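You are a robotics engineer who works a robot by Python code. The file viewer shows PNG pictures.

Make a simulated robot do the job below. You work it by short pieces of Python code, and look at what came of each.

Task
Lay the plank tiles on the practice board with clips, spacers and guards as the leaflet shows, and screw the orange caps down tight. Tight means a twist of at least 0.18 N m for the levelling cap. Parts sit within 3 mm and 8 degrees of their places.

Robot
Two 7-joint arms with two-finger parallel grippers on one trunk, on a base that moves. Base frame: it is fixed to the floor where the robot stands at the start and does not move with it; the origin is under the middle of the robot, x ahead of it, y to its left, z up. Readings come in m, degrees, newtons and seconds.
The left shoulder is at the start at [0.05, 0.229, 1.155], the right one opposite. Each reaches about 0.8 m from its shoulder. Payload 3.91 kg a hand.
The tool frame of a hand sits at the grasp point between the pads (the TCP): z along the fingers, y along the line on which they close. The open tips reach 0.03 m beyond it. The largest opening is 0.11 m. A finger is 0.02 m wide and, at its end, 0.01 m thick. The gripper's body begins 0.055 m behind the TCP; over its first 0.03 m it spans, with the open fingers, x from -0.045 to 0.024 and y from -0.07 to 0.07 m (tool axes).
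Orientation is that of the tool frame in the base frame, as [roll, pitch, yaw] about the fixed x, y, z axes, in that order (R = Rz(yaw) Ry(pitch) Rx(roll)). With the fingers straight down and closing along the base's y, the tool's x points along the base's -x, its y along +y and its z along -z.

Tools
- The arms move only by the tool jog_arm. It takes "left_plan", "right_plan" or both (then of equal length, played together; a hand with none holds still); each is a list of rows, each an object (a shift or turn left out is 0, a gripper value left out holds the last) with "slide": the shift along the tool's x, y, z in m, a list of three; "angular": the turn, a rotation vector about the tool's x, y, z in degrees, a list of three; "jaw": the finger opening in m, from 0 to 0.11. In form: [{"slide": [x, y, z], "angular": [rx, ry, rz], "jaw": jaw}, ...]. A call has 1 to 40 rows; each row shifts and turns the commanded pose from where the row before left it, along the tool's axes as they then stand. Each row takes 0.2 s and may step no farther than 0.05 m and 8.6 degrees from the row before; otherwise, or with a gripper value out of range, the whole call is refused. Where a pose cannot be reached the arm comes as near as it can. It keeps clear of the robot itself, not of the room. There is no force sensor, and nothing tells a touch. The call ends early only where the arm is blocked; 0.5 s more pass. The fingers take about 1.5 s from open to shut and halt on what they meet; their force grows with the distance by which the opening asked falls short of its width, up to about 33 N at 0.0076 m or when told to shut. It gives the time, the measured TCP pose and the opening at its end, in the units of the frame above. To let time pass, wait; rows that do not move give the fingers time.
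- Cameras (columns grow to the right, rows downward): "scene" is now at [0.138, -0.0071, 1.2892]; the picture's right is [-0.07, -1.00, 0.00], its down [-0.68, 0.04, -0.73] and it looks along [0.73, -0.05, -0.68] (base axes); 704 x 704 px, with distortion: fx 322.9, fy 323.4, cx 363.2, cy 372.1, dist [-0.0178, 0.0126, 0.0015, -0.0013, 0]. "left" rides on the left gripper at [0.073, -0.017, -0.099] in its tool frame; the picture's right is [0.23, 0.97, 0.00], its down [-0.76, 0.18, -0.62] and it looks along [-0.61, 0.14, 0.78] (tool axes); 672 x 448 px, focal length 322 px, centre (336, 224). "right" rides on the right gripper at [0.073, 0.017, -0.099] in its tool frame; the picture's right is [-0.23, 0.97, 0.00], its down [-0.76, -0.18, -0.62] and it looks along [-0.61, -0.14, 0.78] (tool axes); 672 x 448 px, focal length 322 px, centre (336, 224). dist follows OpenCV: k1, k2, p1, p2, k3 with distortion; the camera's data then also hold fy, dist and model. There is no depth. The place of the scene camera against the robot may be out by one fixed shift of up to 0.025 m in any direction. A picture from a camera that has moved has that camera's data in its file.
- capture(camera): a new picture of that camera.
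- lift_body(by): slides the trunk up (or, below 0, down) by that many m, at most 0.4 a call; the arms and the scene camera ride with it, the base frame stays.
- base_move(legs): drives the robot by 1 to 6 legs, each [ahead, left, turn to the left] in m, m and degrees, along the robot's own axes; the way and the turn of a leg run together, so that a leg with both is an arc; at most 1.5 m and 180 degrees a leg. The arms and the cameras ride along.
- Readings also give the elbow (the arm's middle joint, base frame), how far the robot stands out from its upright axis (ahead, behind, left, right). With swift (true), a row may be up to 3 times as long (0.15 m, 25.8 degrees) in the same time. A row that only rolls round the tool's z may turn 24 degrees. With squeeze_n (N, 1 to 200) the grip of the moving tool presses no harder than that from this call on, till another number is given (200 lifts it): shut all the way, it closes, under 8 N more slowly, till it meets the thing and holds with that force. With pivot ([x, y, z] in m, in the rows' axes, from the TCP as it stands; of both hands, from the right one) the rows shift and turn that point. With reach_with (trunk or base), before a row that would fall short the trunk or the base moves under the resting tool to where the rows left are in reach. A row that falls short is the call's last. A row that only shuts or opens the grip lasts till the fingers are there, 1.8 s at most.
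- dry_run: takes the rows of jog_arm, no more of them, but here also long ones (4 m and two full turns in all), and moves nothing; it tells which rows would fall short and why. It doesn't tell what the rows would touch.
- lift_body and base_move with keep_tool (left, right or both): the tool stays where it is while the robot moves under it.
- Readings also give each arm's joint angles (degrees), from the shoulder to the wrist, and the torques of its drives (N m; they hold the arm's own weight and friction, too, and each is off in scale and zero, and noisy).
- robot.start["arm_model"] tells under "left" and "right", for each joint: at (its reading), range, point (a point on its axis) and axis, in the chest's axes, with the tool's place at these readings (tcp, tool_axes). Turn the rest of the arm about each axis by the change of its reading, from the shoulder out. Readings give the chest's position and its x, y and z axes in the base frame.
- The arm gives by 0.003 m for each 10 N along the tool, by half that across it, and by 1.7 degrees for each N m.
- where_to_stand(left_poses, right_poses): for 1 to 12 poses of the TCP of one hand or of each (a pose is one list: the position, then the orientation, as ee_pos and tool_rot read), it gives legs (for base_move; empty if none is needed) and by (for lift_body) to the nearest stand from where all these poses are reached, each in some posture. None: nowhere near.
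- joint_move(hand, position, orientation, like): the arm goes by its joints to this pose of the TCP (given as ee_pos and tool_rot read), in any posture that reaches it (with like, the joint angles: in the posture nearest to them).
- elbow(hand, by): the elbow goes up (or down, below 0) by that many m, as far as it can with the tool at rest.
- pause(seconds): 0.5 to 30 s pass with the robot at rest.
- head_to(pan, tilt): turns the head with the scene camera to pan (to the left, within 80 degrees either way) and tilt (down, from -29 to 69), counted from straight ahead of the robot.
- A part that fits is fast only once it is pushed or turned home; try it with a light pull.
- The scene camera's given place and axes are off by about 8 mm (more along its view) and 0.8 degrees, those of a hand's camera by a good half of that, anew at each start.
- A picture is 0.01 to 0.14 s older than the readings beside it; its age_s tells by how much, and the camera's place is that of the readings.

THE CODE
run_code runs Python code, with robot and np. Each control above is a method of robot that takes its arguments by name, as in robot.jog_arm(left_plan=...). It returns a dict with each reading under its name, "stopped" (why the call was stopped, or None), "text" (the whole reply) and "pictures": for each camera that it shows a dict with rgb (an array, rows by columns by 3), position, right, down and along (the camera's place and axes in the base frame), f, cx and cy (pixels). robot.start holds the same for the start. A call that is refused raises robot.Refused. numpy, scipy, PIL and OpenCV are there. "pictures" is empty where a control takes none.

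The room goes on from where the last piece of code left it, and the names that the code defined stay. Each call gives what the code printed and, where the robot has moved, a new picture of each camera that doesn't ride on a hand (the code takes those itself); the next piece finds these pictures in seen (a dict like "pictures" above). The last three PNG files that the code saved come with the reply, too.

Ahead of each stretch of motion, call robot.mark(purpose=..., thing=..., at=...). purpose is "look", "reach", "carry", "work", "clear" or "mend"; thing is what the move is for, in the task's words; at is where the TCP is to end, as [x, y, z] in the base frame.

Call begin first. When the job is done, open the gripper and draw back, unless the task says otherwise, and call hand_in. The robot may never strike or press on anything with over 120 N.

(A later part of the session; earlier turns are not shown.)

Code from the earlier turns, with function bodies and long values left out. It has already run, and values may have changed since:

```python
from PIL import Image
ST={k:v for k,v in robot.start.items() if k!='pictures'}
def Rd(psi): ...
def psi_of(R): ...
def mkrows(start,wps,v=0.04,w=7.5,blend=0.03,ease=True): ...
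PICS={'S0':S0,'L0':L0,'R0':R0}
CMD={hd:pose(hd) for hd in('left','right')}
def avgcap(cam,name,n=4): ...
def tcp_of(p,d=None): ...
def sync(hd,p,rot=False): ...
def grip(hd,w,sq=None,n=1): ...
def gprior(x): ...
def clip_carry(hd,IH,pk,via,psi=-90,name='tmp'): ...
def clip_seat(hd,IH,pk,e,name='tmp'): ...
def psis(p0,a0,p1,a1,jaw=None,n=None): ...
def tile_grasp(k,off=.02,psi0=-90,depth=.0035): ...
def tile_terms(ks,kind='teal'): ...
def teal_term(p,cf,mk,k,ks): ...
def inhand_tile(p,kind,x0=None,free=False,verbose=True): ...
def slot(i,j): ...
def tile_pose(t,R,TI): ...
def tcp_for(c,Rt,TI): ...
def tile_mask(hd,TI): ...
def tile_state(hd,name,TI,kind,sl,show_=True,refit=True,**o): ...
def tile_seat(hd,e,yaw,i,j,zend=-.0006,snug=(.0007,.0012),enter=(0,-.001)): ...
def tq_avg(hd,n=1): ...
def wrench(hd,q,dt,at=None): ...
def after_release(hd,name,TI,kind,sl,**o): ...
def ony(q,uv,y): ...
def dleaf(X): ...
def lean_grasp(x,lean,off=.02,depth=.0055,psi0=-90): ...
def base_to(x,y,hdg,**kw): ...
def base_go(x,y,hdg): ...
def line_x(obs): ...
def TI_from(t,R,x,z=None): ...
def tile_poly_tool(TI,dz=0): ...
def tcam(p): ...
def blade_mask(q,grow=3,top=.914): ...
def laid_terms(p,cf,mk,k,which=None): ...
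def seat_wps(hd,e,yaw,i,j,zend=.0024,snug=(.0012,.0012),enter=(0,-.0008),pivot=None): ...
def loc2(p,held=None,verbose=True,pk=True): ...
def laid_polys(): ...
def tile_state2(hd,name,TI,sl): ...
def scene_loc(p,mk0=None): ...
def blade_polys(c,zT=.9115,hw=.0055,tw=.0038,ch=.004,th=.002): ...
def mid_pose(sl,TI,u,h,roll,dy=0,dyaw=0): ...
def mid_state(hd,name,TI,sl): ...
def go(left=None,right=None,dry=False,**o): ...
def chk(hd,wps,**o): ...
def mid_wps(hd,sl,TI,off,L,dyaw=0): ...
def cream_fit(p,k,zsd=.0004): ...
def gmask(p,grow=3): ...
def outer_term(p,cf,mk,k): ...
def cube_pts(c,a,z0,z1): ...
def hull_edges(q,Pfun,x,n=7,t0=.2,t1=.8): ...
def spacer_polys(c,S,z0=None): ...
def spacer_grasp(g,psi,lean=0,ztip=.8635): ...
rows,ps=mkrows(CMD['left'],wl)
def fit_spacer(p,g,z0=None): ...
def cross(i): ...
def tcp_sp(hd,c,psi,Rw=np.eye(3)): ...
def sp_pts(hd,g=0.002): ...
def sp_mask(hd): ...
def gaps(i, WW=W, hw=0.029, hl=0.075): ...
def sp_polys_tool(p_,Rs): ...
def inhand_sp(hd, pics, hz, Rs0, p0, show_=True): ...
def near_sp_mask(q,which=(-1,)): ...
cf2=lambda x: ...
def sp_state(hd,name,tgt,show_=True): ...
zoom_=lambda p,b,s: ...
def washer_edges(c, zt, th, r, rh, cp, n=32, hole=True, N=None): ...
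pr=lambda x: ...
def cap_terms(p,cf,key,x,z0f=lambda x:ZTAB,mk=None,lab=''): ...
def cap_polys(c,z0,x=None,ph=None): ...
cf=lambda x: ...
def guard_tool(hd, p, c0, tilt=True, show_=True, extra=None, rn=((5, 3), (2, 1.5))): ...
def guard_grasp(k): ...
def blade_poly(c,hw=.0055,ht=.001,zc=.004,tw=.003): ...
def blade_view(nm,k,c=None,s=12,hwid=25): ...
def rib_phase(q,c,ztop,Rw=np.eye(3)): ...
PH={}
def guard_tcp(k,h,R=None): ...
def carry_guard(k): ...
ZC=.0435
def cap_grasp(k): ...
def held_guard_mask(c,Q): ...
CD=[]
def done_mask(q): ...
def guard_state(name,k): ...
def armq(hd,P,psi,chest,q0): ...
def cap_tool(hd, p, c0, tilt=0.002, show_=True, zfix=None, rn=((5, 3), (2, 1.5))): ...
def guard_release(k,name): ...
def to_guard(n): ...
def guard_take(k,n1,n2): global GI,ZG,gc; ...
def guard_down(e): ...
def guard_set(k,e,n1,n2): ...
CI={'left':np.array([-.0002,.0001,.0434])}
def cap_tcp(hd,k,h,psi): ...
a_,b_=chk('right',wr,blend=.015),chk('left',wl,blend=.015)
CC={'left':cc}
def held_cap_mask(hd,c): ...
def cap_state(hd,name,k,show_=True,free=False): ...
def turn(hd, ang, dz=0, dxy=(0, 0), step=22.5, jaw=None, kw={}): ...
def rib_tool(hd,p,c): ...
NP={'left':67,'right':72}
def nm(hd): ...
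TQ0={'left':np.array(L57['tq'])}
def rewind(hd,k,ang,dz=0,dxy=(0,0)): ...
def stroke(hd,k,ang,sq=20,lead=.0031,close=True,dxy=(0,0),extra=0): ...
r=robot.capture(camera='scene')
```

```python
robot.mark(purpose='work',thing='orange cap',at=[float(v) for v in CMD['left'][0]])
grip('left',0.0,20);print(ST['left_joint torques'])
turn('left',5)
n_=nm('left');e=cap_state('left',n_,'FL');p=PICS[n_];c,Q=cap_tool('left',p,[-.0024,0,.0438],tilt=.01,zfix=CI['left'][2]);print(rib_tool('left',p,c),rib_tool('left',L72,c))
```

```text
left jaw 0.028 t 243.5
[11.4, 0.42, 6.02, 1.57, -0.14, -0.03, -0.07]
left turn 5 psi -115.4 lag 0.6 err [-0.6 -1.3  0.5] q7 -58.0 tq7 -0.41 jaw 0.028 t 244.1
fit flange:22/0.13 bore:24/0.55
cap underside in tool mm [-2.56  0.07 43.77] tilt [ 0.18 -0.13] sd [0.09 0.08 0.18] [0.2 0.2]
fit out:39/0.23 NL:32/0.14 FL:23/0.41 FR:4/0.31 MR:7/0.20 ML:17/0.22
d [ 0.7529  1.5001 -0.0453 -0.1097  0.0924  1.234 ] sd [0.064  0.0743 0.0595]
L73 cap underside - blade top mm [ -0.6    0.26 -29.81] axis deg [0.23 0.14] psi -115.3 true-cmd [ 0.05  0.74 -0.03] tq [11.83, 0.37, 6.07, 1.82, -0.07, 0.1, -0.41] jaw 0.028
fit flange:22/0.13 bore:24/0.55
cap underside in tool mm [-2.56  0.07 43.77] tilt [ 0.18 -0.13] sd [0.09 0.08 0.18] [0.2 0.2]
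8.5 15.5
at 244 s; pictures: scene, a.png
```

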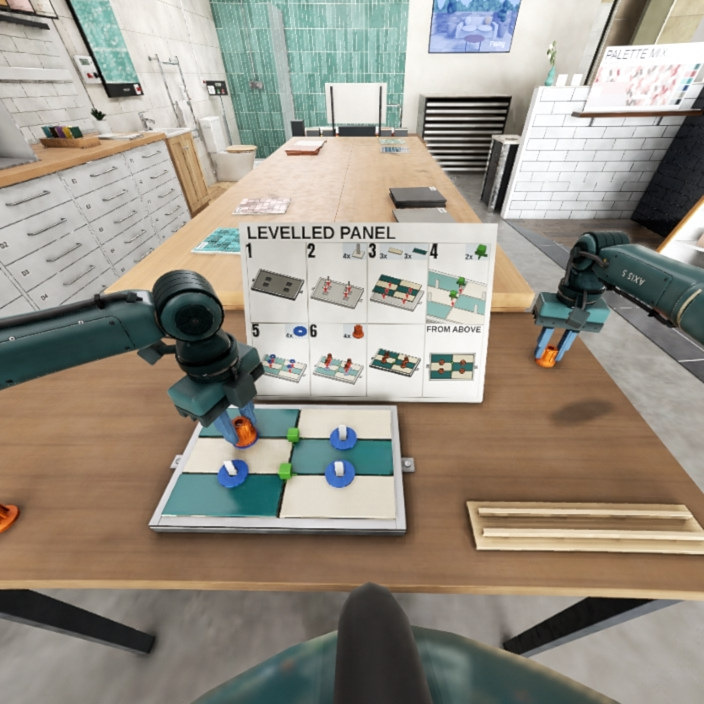

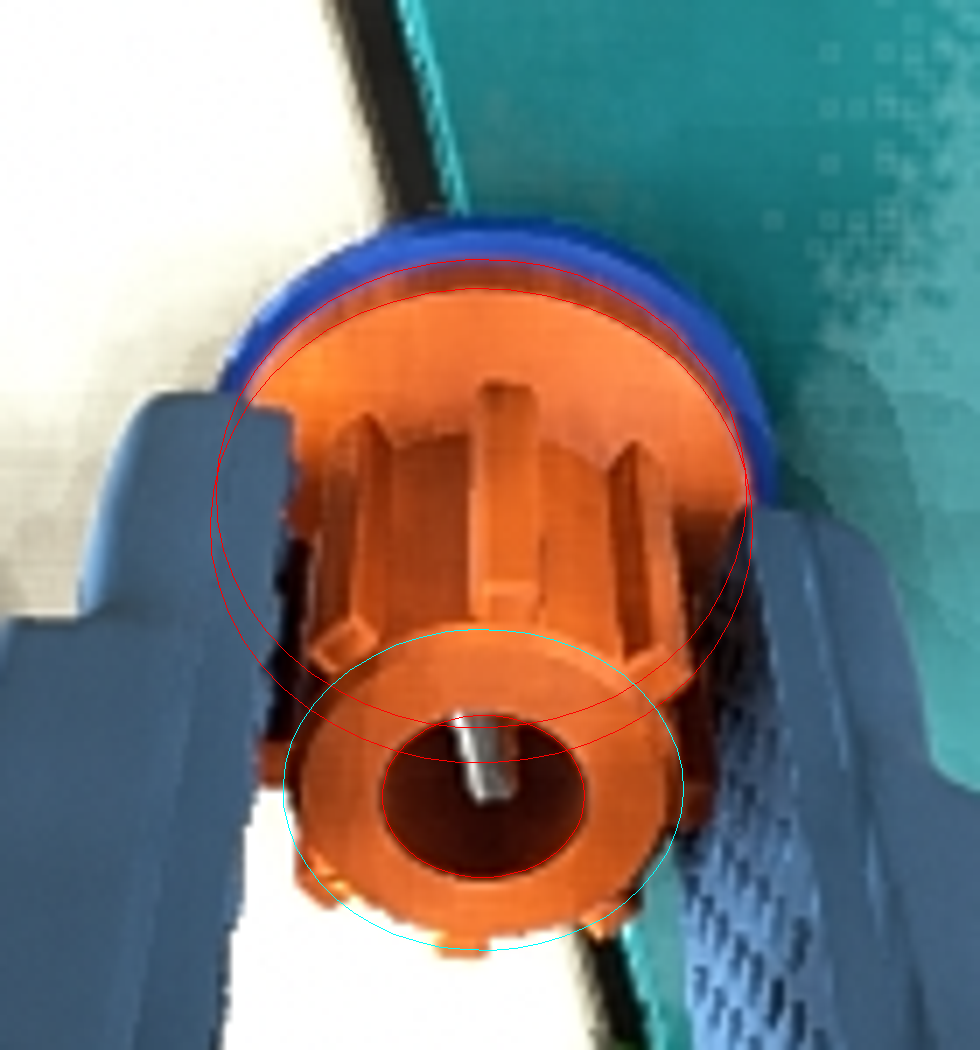

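```python
p=avgcap('right',nm('right'),2);CC['right'],Q=cap_tool('right',p,CC['right'],tilt=.01,zfix=.0434,show_=False);CI['right']=CC['right'].copy();print(rib_tool('right',p,CC['right']),ST['right_gripper_width'])
CD.append('FL')
def away_to_cap(hd,ps0,n,ps1):
    c=CMD[hd][0];g=cap_grasp(n);d=g[:2]-c[:2];L_=np.linalg.norm(d);d/=L_;f=lambda u:Rd(ps0+(ps1-ps0)*u)
    return [(np.r_[c[:2],.96],f(.1),None,.02),(np.r_[c[:2]+d*L_*.33,.965],f(.38),.046),(np.r_[c[:2]+d*L_*.66,.962],f(.66),None),(g+[0,0,.04],f(1),None,.035),(g,None,None,.015)]
c=CMD['right'][0];hv=cap_tcp('right','FR',.003,81)
wr=[(c+[-.002,0,.025],None,None,.018),(np.r_[.70,-.52,.955],Rd(8),None),(np.r_[.605,-.40,.966],Rd(40),None),(hv+[0,-.012,.014],Rd(81),None),(hv,None,None,.01)]
ps0=-115.6;ps1=PH[2]+67.5
sync('left',L73);wl=away_to_cap('left',ps0,2,ps1)
o=dict(blend=.014,w=14)
a_,b_=chk('right',wr,**o),chk('left',wl,**o);assert min(a_,b_)>.012
r=go(left=wl,right=wr,dry=True,**o) if 0 else None
rows=mkrows(CMD['left'],wl,**o)[0];print(len(rows),max(np.linalg.norm(r['angular']) for r in rows))
```

```text
fit flange:22/0.12 bore:24/0.65
cap underside in tool mm [-0.22 -0.39 43.17] tilt [0.25 0.08] sd [0.08 0.08 0.19] [0.2 0.2]
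10.5 0.026
sync left [ 0.05  0.74 -0.03] [-0.1   0.01  0.72]
right 17 rows; leaflet clearance 0.054, ik err 0.0125, joint margin 0 q end [  92.   12.  -95.   94.  -90.   85. -172.]
left 18 rows; leaflet clearance 0.066, ik err 0.0000, joint margin 21 q end [ 74.  91. -88. 107.  86. -77.  85.]
Traceback (most recent call last):
  File "code154", line 11, in <module>
    a_,b_=chk('right',wr,**o),chk('left',wl,**o);assert min(a_,b_)>.012
                                                        ^^^^^^^^^^^^^^^
AssertionError
at 244 s; pictures: none, as the robot has not moved
```

```python
hv=cap_tcp('right','FR',.003,70)
wr=[(c+[-.002,0,.025],None,None,.018),(np.r_[.70,-.52,.955],Rd(5),None),(np.r_[.605,-.40,.966],Rd(32),None),(hv+[0,-.012,.014],Rd(69),None),(hv,Rd(70),None,.01)]
a_,b_=chk('right',wr,**o),chk('left',wl,**o);assert min(a_,b_)>.012
robot.mark(purpose='clear',thing='orange cap',at=[float(v) for v in CMD['left'][0]+[0,0,.045]])
grip('left',.046)
n_=nm('left');e=cap_state('left',n_,'FL',free=True)
robot.mark(purpose='carry',thing='orange cap',at=[float(v) for v in hv])
go(left=wl,right=wr,kw={'swift':True},**o)
p=avgcap('left',nm('left'),2);CC['left'],Q=cap_tool('left',p,[0,0,ZC]);Image.open('a.png').save('b.png')
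n_=nm('right');e=cap_state('right',n_,'FR');TQ0['right']=np.array(PICS[n_]['tq'])
```

```text
right 17 rows; leaflet clearance 0.052, ik err 0.0000, joint margin 6 q end [  85.   12.  -86.   92.  -95.   93. -166.]
left 18 rows; leaflet clearance 0.066, ik err 0.0000, joint margin 21 q end [ 74.  91. -88. 107.  86. -77.  85.]
left jaw 0.0458 t 244.6
fit flange:37/0.17 bore:24/0.57
cap underside in tool mm [-1.    0.63 43.84] tilt [ 0.03 -0.14] sd [0.13 0.06 0.33] [0.1 0.2]
fit out:39/0.17 NL:31/0.17 FL:19/0.21 FR:1/0.42 MR:7/0.08 ML:16/0.36
d [ 1.0541  1.0464 -0.0109  1.8671  0.1012  1.762 ] sd [0.0697 0.0769 0.0663]
L74 cap underside - blade top mm [ -0.56   0.2  -29.85] axis deg [0.09 0.24] psi -115.8 true-cmd [-1.12 -1.2   0.03] tq [11.46, 1.11, 6.17, 1.6, -0.19, 0.16, -0.18] jaw 0.0458
left p [0.4574 0.289  0.8932] psi 73.8 tiltvec [ 0.003 -0.001] err mm [-1.4 -1.7  1.5] rot err [-0.1 -0.2 -0.1] jaw 0.0458 
   q [67.3, 91.1, -81.4, 107.2, 86.3, -76.3, 85.6] tq [4.23, 4.77, 6.11, 0.87, -0.18, 0.23, -0.15] elbow [0.1718, 0.3319, 1.1526]
right p [ 0.5769 -0.1637  0.9517] psi 70.1 tiltvec [ 0.006 -0.004] err mm [-1.9 -1.  -0.5] rot err [-0.2 -0.3  0.1] jaw 0.026 
   q [85.5, 12.5, -87.3, 92.3, -94.6, 92.0, -165.8] tq [19.43, 0.55, 6.99, 0.59, 0.03, 0.07, 0.02] elbow [0.5247, -0.4593, 1.133]
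t 248.6 chest [0.1496, -0.214, 1.1568]
fit flange:34/0.19 bore:24/0.48
cap underside in tool mm [-3.56  0.65 43.52] tilt [-0.04 -0.06] sd [0.13 0.05 0.22] [0.1 0.1]
fit flange:23/0.22 bore:24/0.58
cap underside in tool mm [-0.34 -0.16 42.99] tilt [-0.05 -0.25] sd [0.08 0.08 0.19] [0.2 0.2]
fit out:42/0.27 NL:24/0.17 NR:14/0.98 FL:10/0.75 FR:13/0.18 MR:17/0.92 ML:9/0.32
d [ 0.1906 -1.7149  0.4138  0.852   0.7876  0.4935] sd [0.0951 0.1064 0.0821]
R73 cap underside - blade top mm [-1.4  -2.23  2.87] axis deg [-0.23 -0.13] psi 70.1 true-cmd [-1.36 -2.33 -0.32] tq [19.43, 0.55, 6.99, 0.59, 0.03, 0.07, 0.02] jaw 0.026
at 249 s; pictures: scene, b.png, a.png
```

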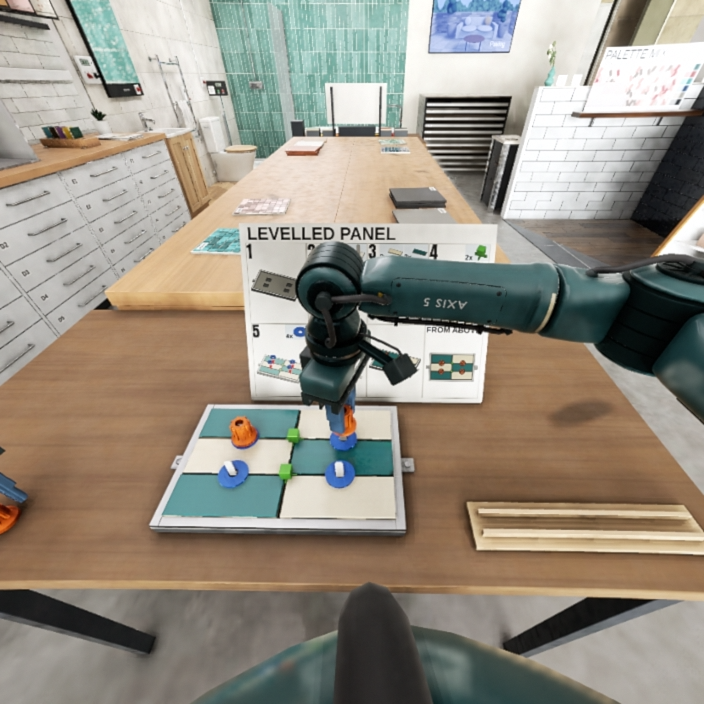

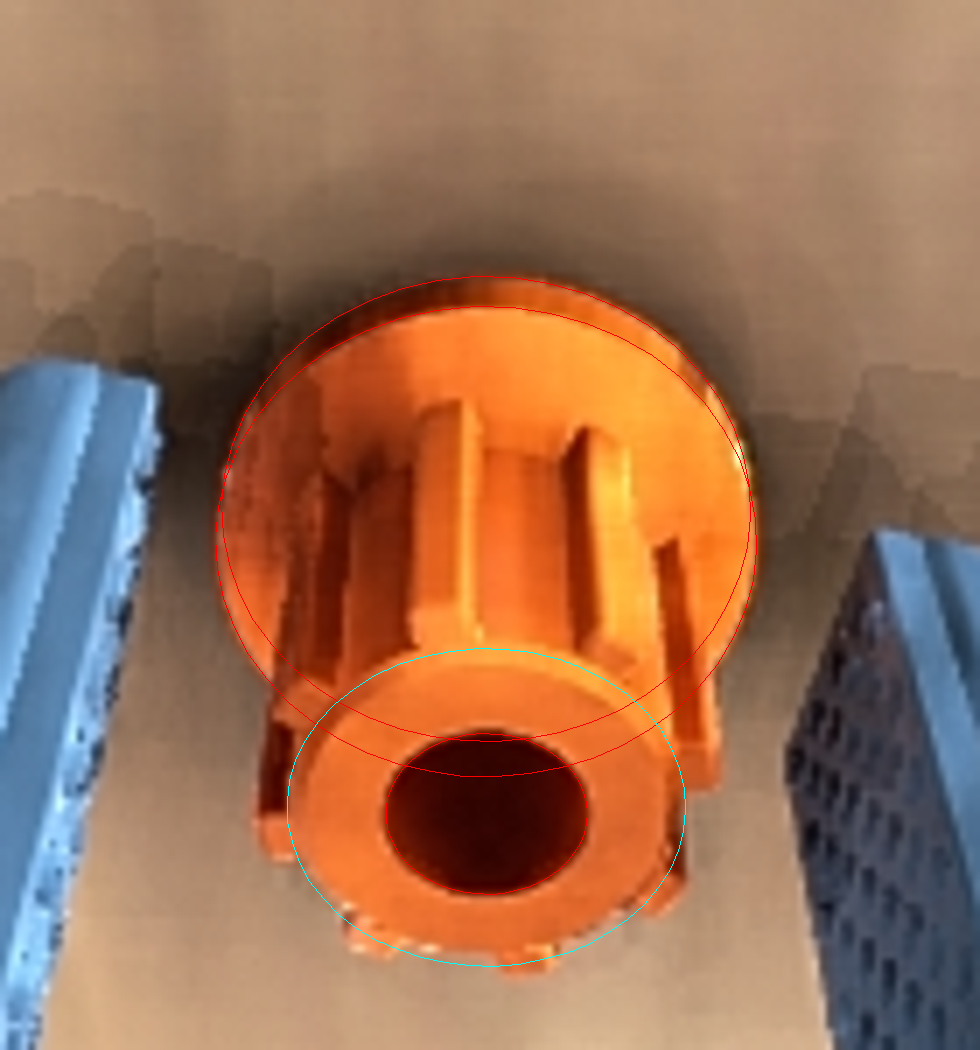

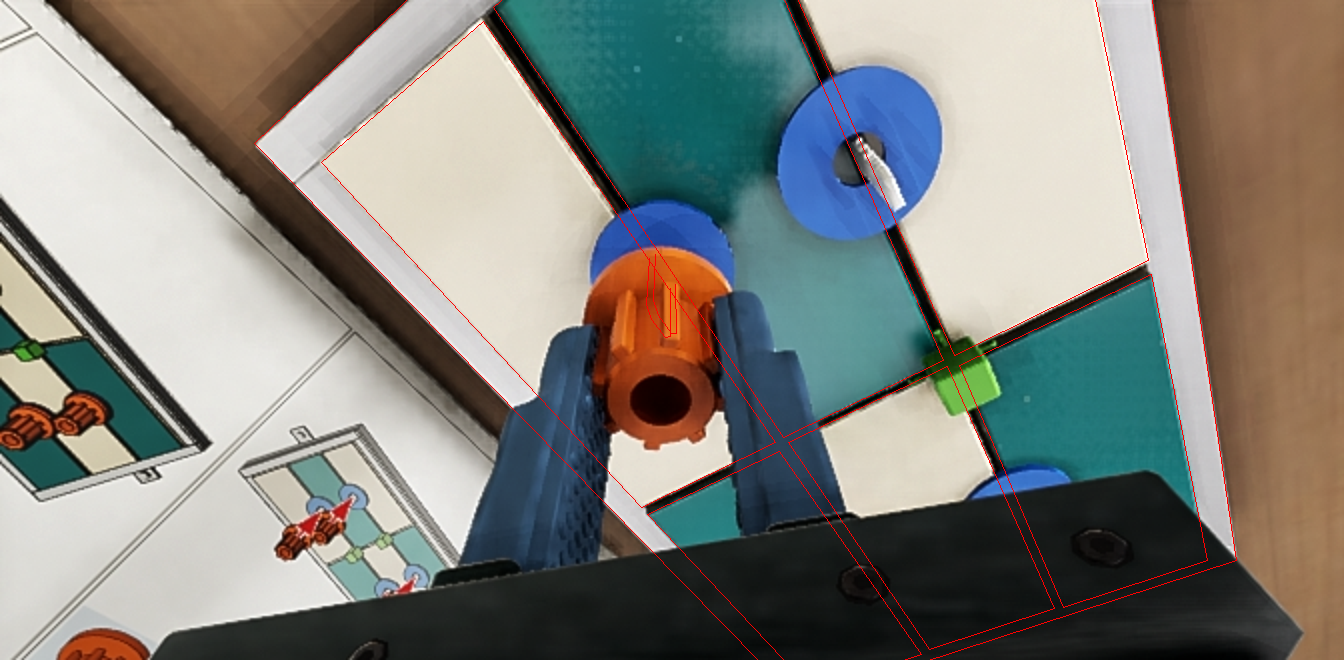

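```python
def cap_enter(hd,k,e,other=None):
    c=CMD[hd][0];c1=c-np.r_[e[:2],0];z=c[2]-e[2]
    w=[(np.r_[c1[:2],z+.0008],None,None,.002),(np.r_[c1[:2],z-.004],None,None,.0035)]
    robot.mark(purpose='carry',thing='orange cap',at=[float(v) for v in np.r_[c1[:2],z-.018]])
    go(**{hd:w},**(other or {}),blend=0,quiet=True)
    n_=nm(hd);e=cap_state(hd,n_,k);p=PICS[n_];print(wrench(hd,p['q'],np.array(p['tq'])-TQ0[hd])[0]);return e
def cap_seat(hd,k,e,other=None,kw={}):
    assert e[2]<-.0028 and np.hypot(*e[:2])<.0013
    c=CMD[hd][0];c1=c-np.r_[e[:2]*.7,0];z=c[2]-e[2]
    w=[(np.r_[c1[:2],z-.016],None,None,.005),(np.r_[c1[:2],z-.0202],None,None,.003)]
    go(**{hd:w},**(other or {}),blend=0,quiet=True,kw=kw)
    n_=nm(hd);e=cap_state(hd,n_,k);p=PICS[n_];print(wrench(hd,p['q'],np.array(p['tq'])-TQ0[hd])[0]);return e
cl,Rl=CMD['left']
e=cap_enter('right','FR',e,{'left':[(cl+Rl@np.r_[CC['left'][:2],0],None,None)]})
p=avgcap('left',nm('left'),2);CC['left'],Q=cap_tool('left',p,[0,0,ZC],show_=False)
assert np.hypot(*CC['left'][:2])<.0012
e=cap_seat('right','FR',e,{'left':[(CMD['left'][0],None,0.0)]},kw={'squeeze_n':20})
print(ST['left_gripper_width'])
```

```text
fit flange:23/0.25 bore:24/0.61
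cap underside in tool mm [-0.29 -0.16 42.98] tilt [-0.03 -0.19] sd [0.08 0.08 0.19] [0.2 0.2]
fit out:41/0.25 NL:23/0.22 NR:14/0.90 FL:9/0.65 FR:14/0.17 MR:16/0.83 ML:8/0.60
d [-0.3097 -1.2024  0.4411  0.27    1.4643 -0.8518] sd [0.0911 0.102  0.0771]
R74 cap underside - blade top mm [ 0.38 -0.15 -3.17] axis deg [-0.25 -0.05] psi 70.1 true-cmd [-0.99 -2.42  0.51] tq [18.88, -0.97, 6.81, 0.62, -0.08, -0.02, 0.04] jaw 0.026
[-0.5  -4.55  1.12  0.92  0.01  0.03]
fit flange:37/0.25 bore:24/0.52
cap underside in tool mm [-0.2  -0.28 43.42] tilt [-0.06 -0.06] sd [0.12 0.05 0.22] [0.1 0.1]
fit flange:23/0.20 bore:24/0.63
cap underside in tool mm [-0.22 -0.17 42.97] tilt [-0.02 -0.09] sd [0.08 0.08 0.19] [0.2 0.2]
fit out:40/0.37 NL:24/0.23 NR:15/0.96 FL:7/1.17 FR:13/0.24 MR:18/0.71 ML:9/0.65
d [ 0.5949 -1.9963  0.3068  0.2324  1.6101 -0.4818] sd [0.0742 0.0848 0.0689]
R75 cap underside - blade top mm [ -0.53  -0.07 -18.12] axis deg [-0.24  0.03] psi 70.1 true-cmd [-1.63 -2.39  2.58] tq [16.13, -1.08, 4.94, 0.33, -0.05, -0.1, 0.01] jaw 0.026
[-1.04 -5.63  7.73  1.08 -0.13 -0.  ]
0.0262
at 251 s; pictures: scene, a.png
```

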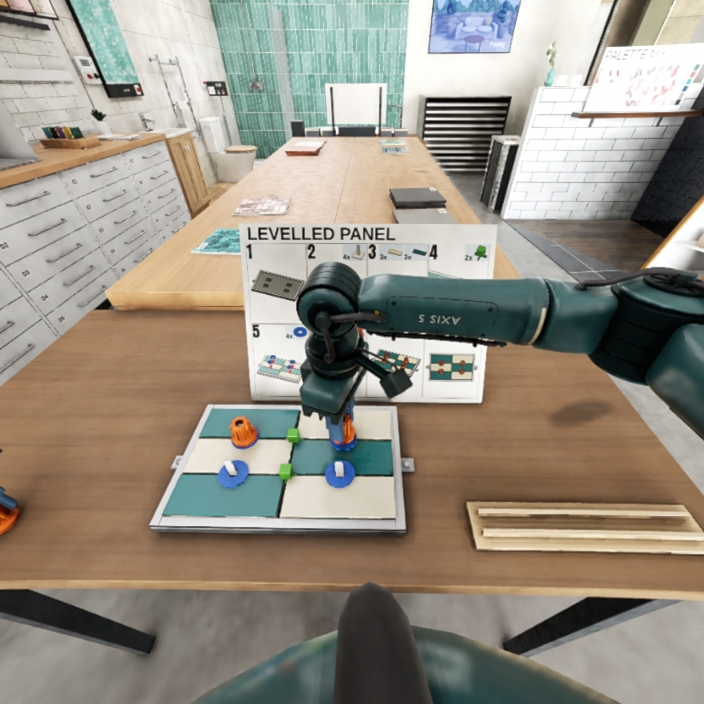

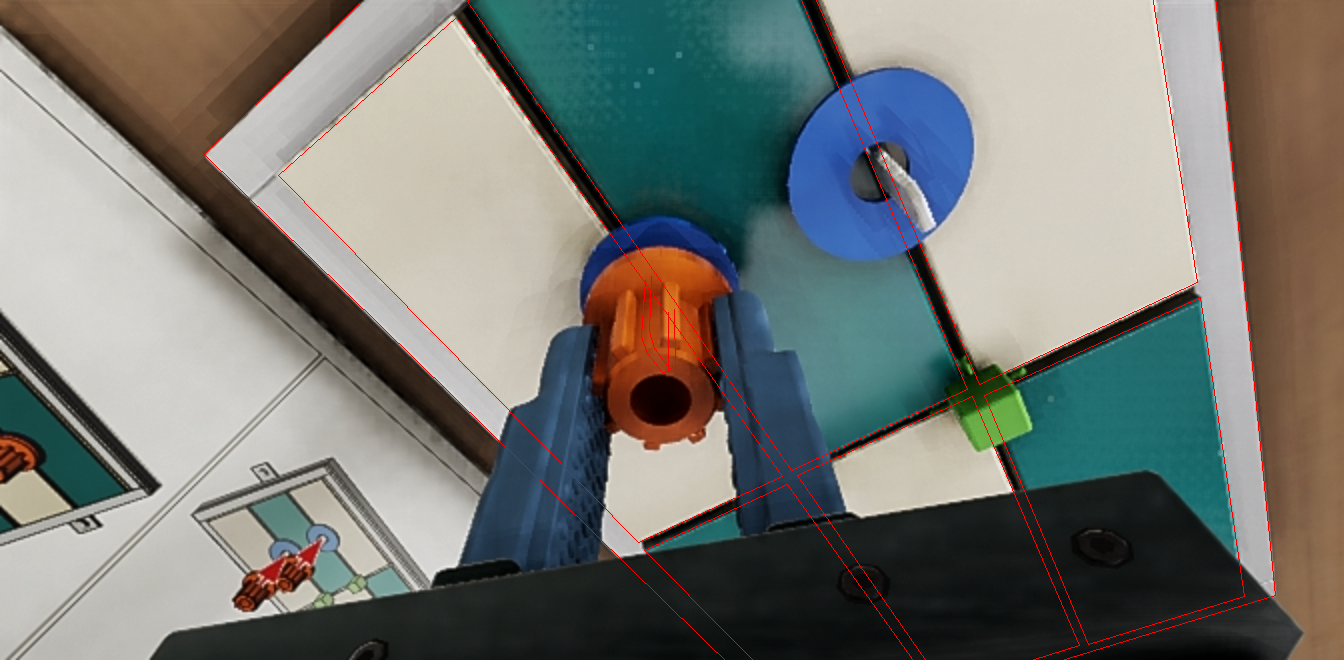

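```python
def rewind(hd,k,ang,dz=0,dxy=(0,0)):
    robot.mark(purpose='work',thing='orange cap',at=[float(v) for v in CMD[hd][0]])
    grip(hd,.037);turn(hd,-ang,dz=dz,dxy=dxy,step=24)
    n_=nm(hd);e=cap_state(hd,n_,k,free=True);p=PICS[n_];c,Q=cap_tool(hd,p,CC[hd],tilt=.005,show_=False)
    assert np.hypot(*c[:2])<.002
    CI[hd][2]=c[2];return e,c
def stroke(hd,k,ang,sq=20,lead=.003,close=True,dxy=(0,0),extra=0):
    if close: grip(hd,0.0,sq)
    turn(hd,ang,dz=lead*ang/360+extra,dxy=dxy,step=24);n_=nm(hd);e=cap_state(hd,n_,k);p=PICS[n_]
    print('   wrench',wrench(hd,p['q'],np.array(p['tq'])-TQ0[hd])[0]);return e
robot.mark(purpose='work',thing='orange cap',at=[float(v) for v in CMD['right'][0]-[0,0,.012]])
e=stroke('right','FR',333,close=False,extra=-.001,dxy=(.0003,0));TOT=333
assert e[2]<-.0200
e,c=rewind('right','FR',330,dz=-.0013)
```

```text
right turn 333 psi 96.8 lag -0.2 err [-1.8 -1.8  1.9] q7 164.6 tq7 0.08 jaw 0.026 t 254.5
fit flange:23/0.12 bore:24/0.64
cap underside in tool mm [-0.17 -0.14 42.94] tilt [-0.04 -0.03] sd [0.08 0.08 0.19] [0.2 0.2]
fit out:25/0.21 NL:4/0.81 NR:18/0.38 FL:3/0.68 FR:6/0.35 MR:12/0.64
d [ 0.3717 -1.5192  0.4361  0.571   2.6065  2.0087] sd [0.0812 0.2062 0.0798]
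R76 cap underside - blade top mm [ -0.17  -0.05 -20.91] axis deg [ 0.04 -0.04] psi 96.9 true-cmd [-1.27 -2.51  1.54] tq [16.97, -1.08, 5.58, 2.29, -0.2, 0.05, 0.08] jaw 0.026
   wrench [ 7.33  0.37  3.97 -0.08  1.83  0.06]
right jaw 0.037 t 255.0
right turn -330 psi 66.9 lag -0.1 err [-2.3 -1.  -0.9] q7 -162.8 tq7 -0.04 jaw 0.037 t 258.4
fit flange:27/0.23 bore:24/0.28
cap underside in tool mm [-0.03 -0.54 41.02] tilt [ 0.02 -0.46] sd [0.14 0.08 0.4 ] [0.2 0.3]
fit out:42/0.22 NL:28/0.19 NR:14/0.95 FL:6/0.89 FR:13/0.16 MR:15/0.68 ML:7/0.83
d [ 0.2656 -1.8622  1.0326 -0.3612 -0.1161 -0.1685] sd [0.0721 0.0659 0.0631]
R77 cap underside - blade top mm [ -0.34  -0.07 -19.56] axis deg [-0.28 -0.49] psi 66.9 true-cmd [-1.89 -2.21 -0.34] tq [19.17, 0.43, 7.03, 0.92, 0.01, 0.09, -0.04] jaw 0.037
fit flange:28/0.24 bore:24/0.36
cap underside in tool mm [-0.13 -0.56 41.39] tilt [-0.03 -0.22] sd [0.13 0.07 0.34] [0.1 0.2]
at 258 s; pictures: scene, a.png
```

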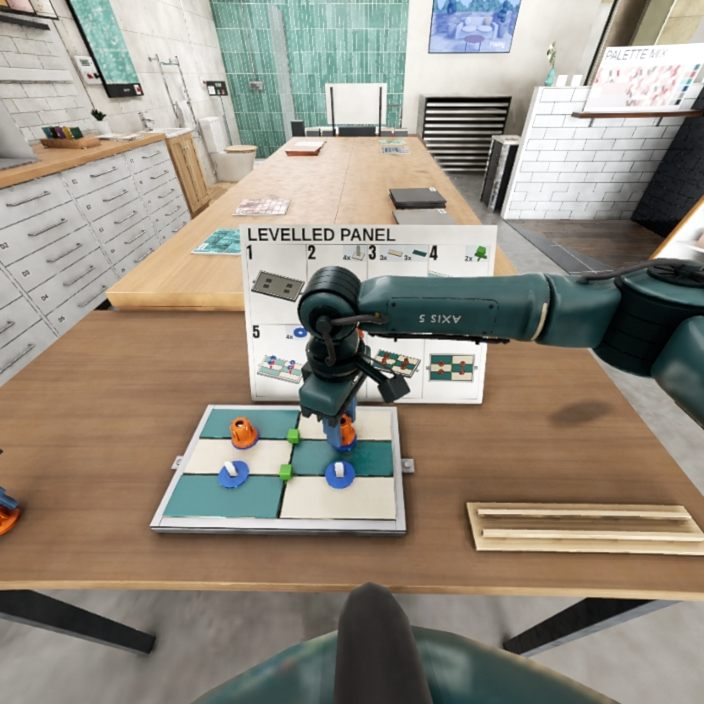

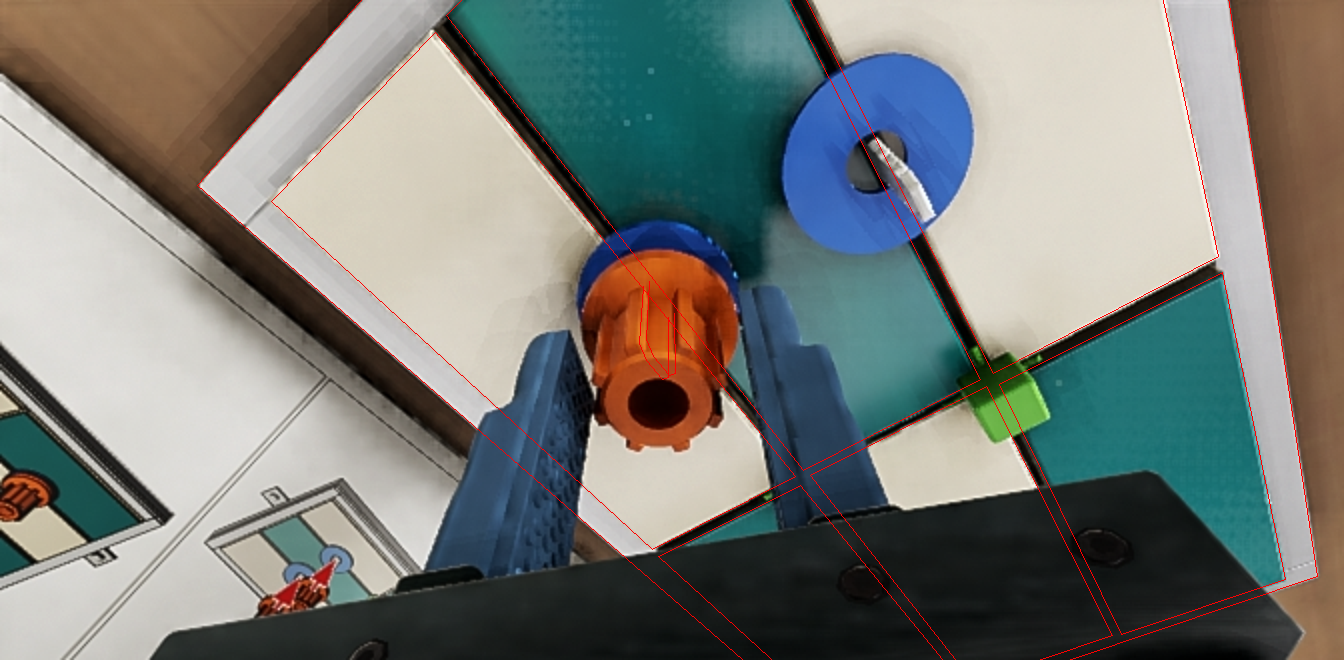

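```python
for i in range(3):
    e=stroke('right','FR',330);TOT+=330
    assert abs(ST['right_joint torques'][6])<.17 and np.hypot(*e[:2])<.0015
    if i<2: e,c=rewind('right','FR',330)
print(TOT)
```

```text
right jaw 0.028 t 259.2
right turn 330 psi 97.0 lag 0.0 err [-1.7 -0.7  0. ] q7 164.6 tq7 0.06 jaw 0.028 t 262.5
fit flange:22/0.15 bore:24/0.37
cap underside in tool mm [-0.47 -0.01 41.26] tilt [-0.12 -0.41] sd [0.08 0.08 0.18] [0.2 0.2]
fit out:25/0.22 NR:15/0.35 FL:3/0.82 FR:6/0.18 MR:13/0.58
d [ 0.6605 -2.0062 -0.2475  0.1298  2.6825  1.2485] sd [0.0783 0.2135 0.0779]
R78 cap underside - blade top mm [ -0.14  -0.25 -22.44] axis deg [ 0.29 -0.42] psi 97.1 true-cmd [-0.99 -3.   -0.23] tq [19.43, -2.08, 6.47, 1.62, 0.02, 0.08, 0.06] jaw 0.028
   wrench [ 2.87 -5.2  -0.22  1.15  0.63  0.04]
right jaw 0.0368 t 263.0
right turn -330 psi 67.1 lag 0.1 err [-2.1 -1.   0.2] q7 -163.0 tq7 0.01 jaw 0.0368 t 266.3
fit flange:25/0.18 bore:24/0.20
cap underside in tool mm [-0.67 -0.34 41.26] tilt [-0.05 -0.42] sd [0.14 0.09 0.41] [0.2 0.3]
fit out:44/0.29 NL:28/0.19 NR:15/0.94 FL:4/0.62 FR:11/0.51 MR:16/0.64 ML:7/0.63
d [ 0.2827 -1.4158  0.3126 -1.2944  0.3626 -1.7276] sd [0.0706 0.0617 0.0622]
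R79 cap underside - blade top mm [ -0.45  -0.1  -22.16] axis deg [-0.13 -0.55] psi 67.1 true-cmd [-2.01 -2.95  0.04] tq [19.63, -1.16, 6.97, 0.08, 0.03, 0.0, 0.01] jaw 0.0368
fit flange:25/0.19 bore:24/0.28
cap underside in tool mm [-0.74 -0.37 41.53] tilt [-0.05 -0.23] sd [0.13 0.08 0.35] [0.1 0.2]
right jaw 0.0278 t 267.1
right turn 330 psi 97.0 lag 0.0 err [-1.8 -2.3  1.5] q7 164.5 tq7 -0.01 jaw 0.0278 t 270.4
fit flange:23/0.16 bore:24/0.24
cap underside in tool mm [-0.54 -0.07 41.45] tilt [ 0.1  -0.66] sd [0.08 0.08 0.18] [0.2 0.2]
fit out:25/0.22 NR:10/0.36 FL:2/0.41 FR:7/0.26 MR:12/0.46
d [ 0.6257 -0.9859 -0.2337  0.7314  3.2367  0.0275] sd [0.0786 0.2321 0.0765]
R80 cap underside - blade top mm [ -0.13   0.02 -24.97] axis deg [ 0.26 -0.5 ] psi 97.1 true-cmd [-0.92 -2.67  0.18] tq [19.53, -1.82, 6.63, 1.83, -0.02, 0.07, -0.01] jaw 0.0278
   wrench [ 3.42 -3.8  -0.56  0.84  0.81 -0.03]
right jaw 0.0371 t 270.9
right turn -330 psi 67.3 lag 0.3 err [-1.7 -1.8  1.1] q7 -163.2 tq7 -0.02 jaw 0.0371 t 274.2
fit flange:29/0.24 bore:24/0.31
cap underside in tool mm [-0.41 -0.13 41.7 ] tilt [-0.25 -0.44] sd [0.14 0.09 0.41] [0.2 0.3]
fit out:43/0.17 NL:26/0.15 NR:15/1.06 FL:2/1.54 FR:11/0.20 MR:17/0.21 ML:7/0.59
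d [-0.2165 -1.3253 -0.1764  1.2299  2.2361 -3.5466] sd [0.0701 0.0602 0.063 ]
R81 cap underside - blade top mm [ -0.41   0.09 -25.41] axis deg [ 0.11 -0.35] psi 67.1 true-cmd [-1.63 -2.39 -0.01] tq [20.04, -0.42, 6.47, 0.06, 0.06, 0.1, -0.02] jaw 0.0371
fit flange:29/0.22 bore:24/0.41
cap underside in tool mm [-0.5  -0.2  42.03] tilt [-0.18 -0.21] sd [0.13 0.08 0.35] [0.1 0.2]
right jaw 0.0267 t 275.0
right turn 330 psi 97.1 lag 0.1 err [-1.1 -1.1 -0.3] q7 164.6 tq7 -0.01 jaw 0.0267 t 278.3
fit flange:23/0.13 bore:23/0.44
cap underside in tool mm [-0.41 -0.01 41.87] tilt [-0.27 -0.58] sd [0.08 0.08 0.18] [0.2 0.2]
fit out:24/0.17 NR:7/0.09 FL:2/0.20 FR:6/0.25 MR:13/0.48
d [ 0.6474 -1.3645  0.2682 -0.5121  4.3731 -0.8733] sd [0.0764 0.2566 0.0728]
R82 cap underside - blade top mm [ -0.02   0.7  -28.45] axis deg [ 0.56 -0.58] psi 97.0 true-cmd [-0.81 -2.   -0.13] tq [19.44, -1.93, 6.87, 2.0, 0.07, 0.0, -0.01] jaw 0.0267
   wrench [ 3.9  -3.53 -0.97  0.7   0.83 -0.03]
1323
at 278 s; pictures: scene, a.png
```

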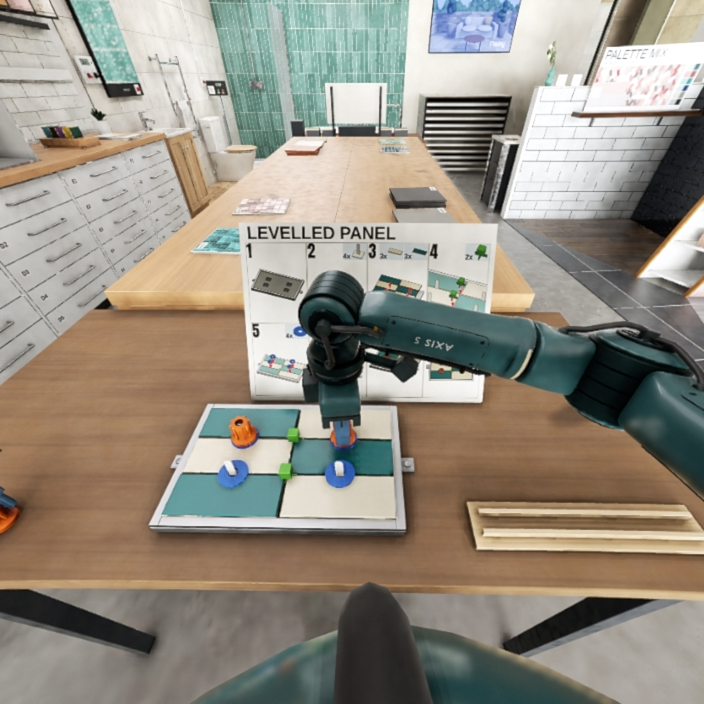

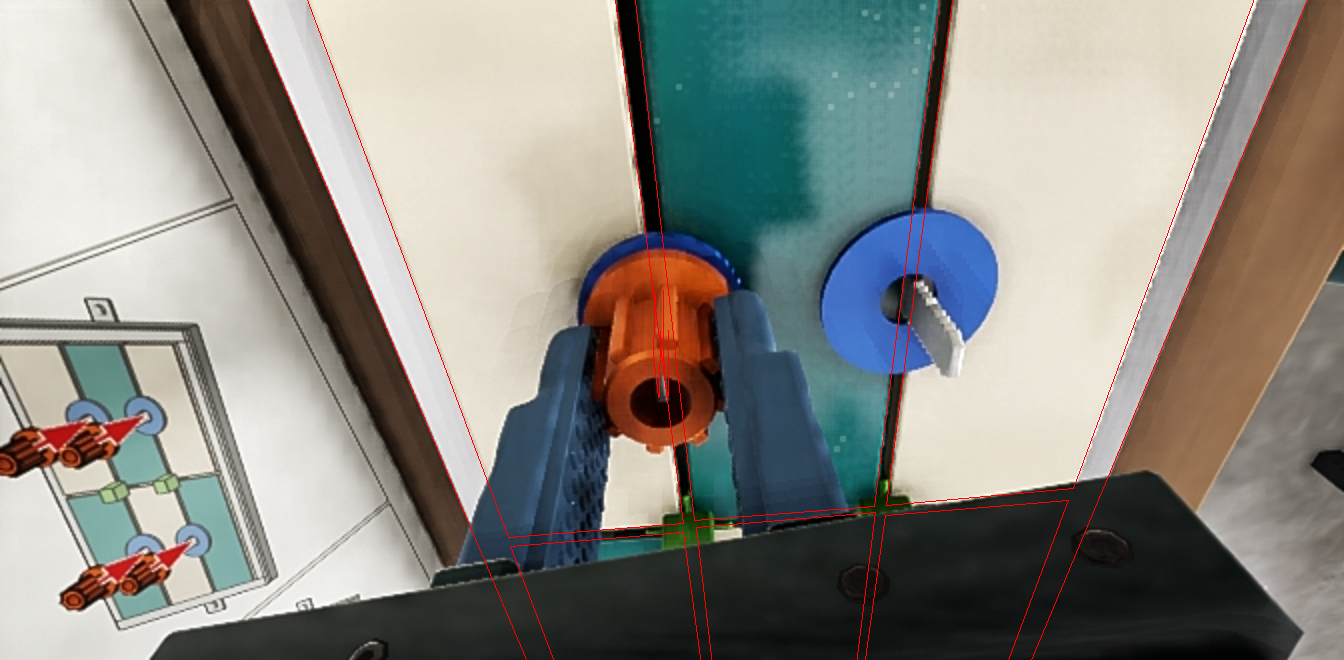

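```python
e,c=rewind('right','FR',225)
grip('right',0.0,20);turn('right',96,dz=.0008,step=24);TOT+=96
log=[]
for i in range(9):
    if ST['right_joint torques'][6]>.31 or ST['right_gripper_width']>.0275: break
    turn('right',12 if ST['right_joint torques'][6]<.2 else 6);TOT=1323+(97+225-360-psi_of(CMD['right'][1]))%360;log.append((round(TOT),ST['right_joint torques'][6],ST['right_gripper_width']))
print(log)
n_=nm('right');e=cap_state('right',n_,'FR');p=PICS[n_];c,Q=cap_tool('right',p,CC['right'],tilt=.01,zfix=CI['right'][2])
```

```text
right jaw 0.0366 t 278.8
right turn -225 psi -38.2 lag -0.2 err [-0.9 -1.4 -0.4] q7 -58.4 tq7 -0.03 jaw 0.0366 t 281.4
fit flange:25/0.16 bore:24/0.30
cap underside in tool mm [-0.44 -0.28 41.2 ] tilt [ 0.33 -0.88] sd [0.14 0.09 0.41] [0.2 0.3]
fit out:42/0.28 NR:5/0.34 FL:15/0.25 FR:14/0.19 MR:21/0.38
d [-0.4894  0.565   0.8601 -1.7737  1.3897  1.6004] sd [0.0725 0.0802 0.0532]
R83 cap underside - blade top mm [ -0.3    1.09 -27.43] axis deg [-0.27  0.83] psi -38.0 true-cmd [-1.3  -0.66  0.22] tq [18.69, -1.26, 7.34, 0.52, 0.1, 0.11, -0.03] jaw 0.0366
fit flange:26/0.17 bore:24/0.45
cap underside in tool mm [-0.61 -0.3  41.81] tilt [ 0.18 -0.45] sd [0.13 0.08 0.36] [0.1 0.2]
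right jaw 0.0264 t 282.2
right turn 96 psi -134.1 lag -0.1 err [-0.7 -1.5 -0.5] q7 37.2 tq7 0.06 jaw 0.0264 t 283.4
right turn 12 psi -146.1 lag -0.1 err [-0.6 -1.6 -0.6] q7 49.1 tq7 0.06 jaw 0.0264 t 284.0
right turn 12 psi -157.9 lag 0.1 err [-0.8 -1.6 -0.7] q7 61.0 tq7 0.08 jaw 0.0264 t 284.5
right turn 12 psi -169.7 lag 0.3 err [-0.8 -1.5 -0.7] q7 72.6 tq7 0.42 jaw 0.0264 t 285.0
[(1431, 0.06, 0.0264), (1443, 0.08, 0.0264), (1455, 0.42, 0.0264)]
fit flange:23/0.24 bore:24/0.38
cap underside in tool mm [-0.83 -0.03 41.68] tilt [-0.15 -0.76] sd [0.08 0.08 0.18] [0.2 0.2]
fit out:36/0.15 NL:14/0.22 NR:2/0.13 FL:20/0.75 FR:20/0.22 MR:29/0.71 ML:16/0.53
d [ 0.8654 -0.7465  1.3094  0.1975 -2.9369  3.8823] sd [0.0698 0.0629 0.0465]
R84 cap underside - blade top mm [  0.68   0.42 -28.46] axis deg [0.42 0.23] psi -169.5 true-cmd [ 0.29 -1.76  0.47] tq [18.57, -0.06, 7.4, 1.61, -0.06, -0.12, 0.42] jaw 0.0264
fit flange:23/0.24 bore:24/0.38
cap underside in tool mm [-0.83 -0.03 41.68] tilt [-0.15 -0.76] sd [0.08 0.08 0.18] [0.2 0.2]
at 285 s; pictures: scene, a.png
```

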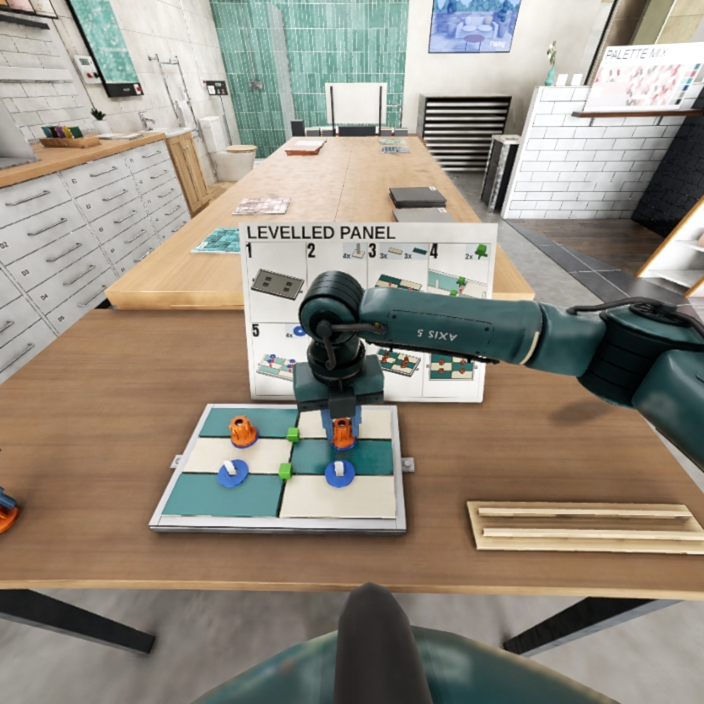

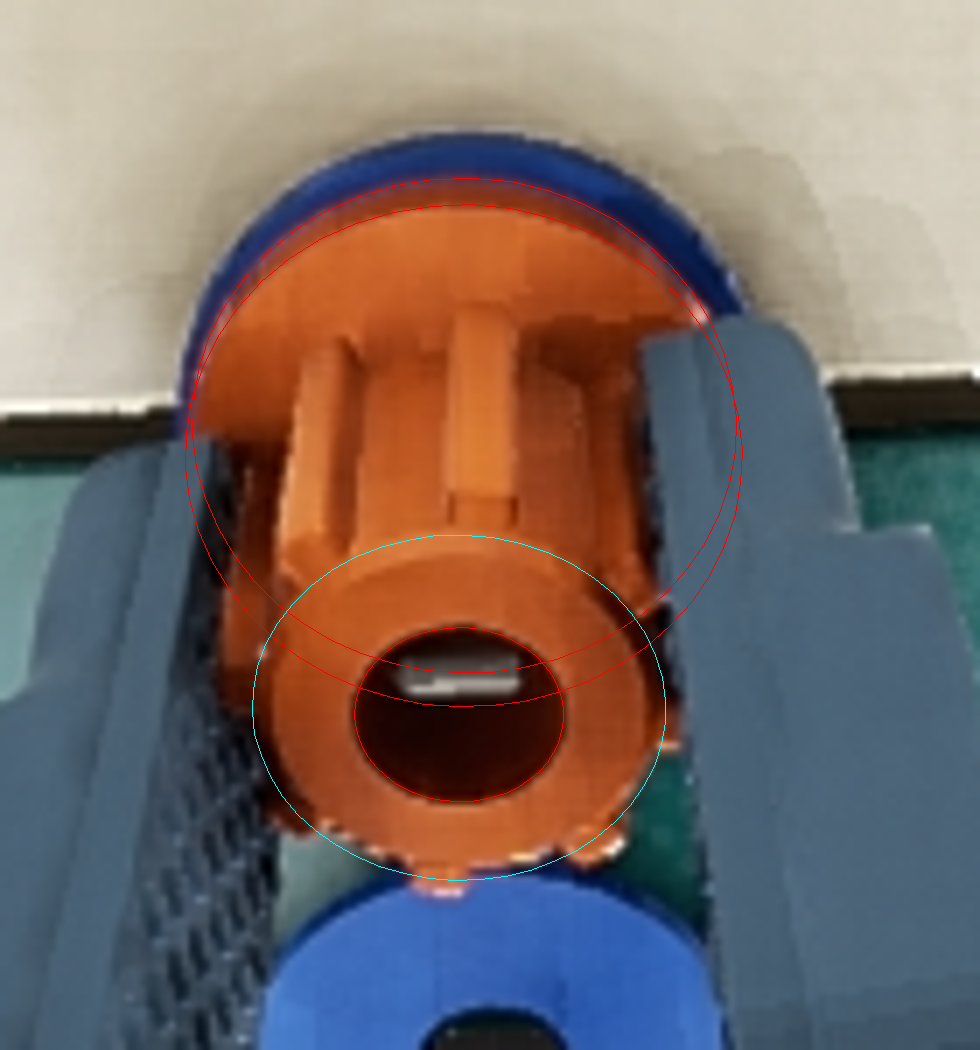

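```python
CD.append('FR')
p=avgcap('left',nm('left'),2);CC['left'],Q=cap_tool('left',p,CC['left'],tilt=.01,zfix=.0437,show_=False);CI['left']=CC['left'].copy()
print(tcp_of(p)[0],p['fk'][0]);sync('left',p)
c=CMD['right'][0];wr=[(np.r_[c[:2],.962],None,None,.02),(np.r_[.55,-.30,.99],None,None),(np.r_[.50,-.46,1.02],None,None)]
c=CMD['left'][0];hv=cap_tcp('left','NR',.003,81)
wl=[(c+[0,0,.025],None,None,.018),(np.r_[.47,.22,.964],Rd(75),None),(hv+[0,.012,.014],Rd(81),None),(hv,None,None,.01)]
a_,b_=chk('right',wr,blend=.014),chk('left',wl,blend=.014);assert min(a_,b_)>.012
robot.mark(purpose='clear',thing='orange cap',at=[float(v) for v in wr[-1][0]])
grip('right',.046)
robot.mark(purpose='carry',thing='orange cap',at=[float(v) for v in hv])
go(left=wl,right=wr,blend=.014)
n_=nm('left');e=cap_state('left',n_,'NR');TQ0['left']=np.array(PICS[n_]['tq'])
```

```text
fit flange:21/0.26 bore:24/0.52
cap underside in tool mm [-0.31  0.39 43.52] tilt [-0.34 -0.2 ] sd [0.09 0.08 0.18] [0.2 0.2]
[0.4569 0.2918 0.8924] [0.4582 0.2927 0.8925]
sync left [-2.24 -2.59  0.66] [-0.07 -0.12 -0.15]
right 12 rows; leaflet clearance 0.082, ik err 0.0000, joint margin 13 q end [ 82.  72. -69. 131. -83. 102.  54.]
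left 16 rows; leaflet clearance 0.130, ik err 0.0000, joint margin 7 q end [ 79.  20. -81. 110.  82. -98. 165.]
right jaw 0.0466 t 285.9
left p [ 0.5188 -0.1618  0.9527] psi 80.8 tiltvec [ 0.002 -0.   ] err mm [0.6 0.7 0.2] rot err [-0.  -0.1 -0.2] jaw 0.0262 
   q [78.3, 20.2, -80.4, 109.7, 81.4, -98.7, 164.0] tq [10.98, -0.28, 6.03, 1.47, -0.17, 0.21, -0.14] elbow [0.4653, 0.1297, 1.0994]
right p [ 0.4988 -0.4622  1.0205] psi -170.2 tiltvec [0.003 0.001] err mm [-1.2 -2.2  0.5] rot err [ 0.  -0.2 -0.2] jaw 0.0466 
   q [80.5, 72.3, -67.2, 131.9, -83.1, 102.0, 54.6] tq [10.65, 1.58, 5.41, -1.02, -0.04, 0.03, 0.02] elbow [0.3536, -0.7162, 1.1455]
t 289.5 chest [0.1501, -0.2135, 1.1554]
fit flange:24/0.18 bore:24/0.51
cap underside in tool mm [-0.15  0.15 43.34] tilt [-0.08 -0.18] sd [0.09 0.08 0.18] [0.2 0.2]
fit out:32/0.18 NL:3/0.31 NR:4/0.40 FL:14/0.42 FR:16/0.25 MR:11/0.84 ML:1/0.41
d [ 1.4022 -0.2394 -0.2447  0.1344  3.2337  1.407 ] sd [0.1165 0.2121 0.0929]
L78 cap underside - blade top mm [ 2.46 -0.15  2.42] axis deg [ 0.11 -0.15] psi 80.9 true-cmd [ 2.29  0.08 -0.75] tq [10.98, -0.28, 6.03, 1.47, -0.17, 0.21, -0.14] jaw 0.0262
at 289 s; pictures: scene, a.png
```

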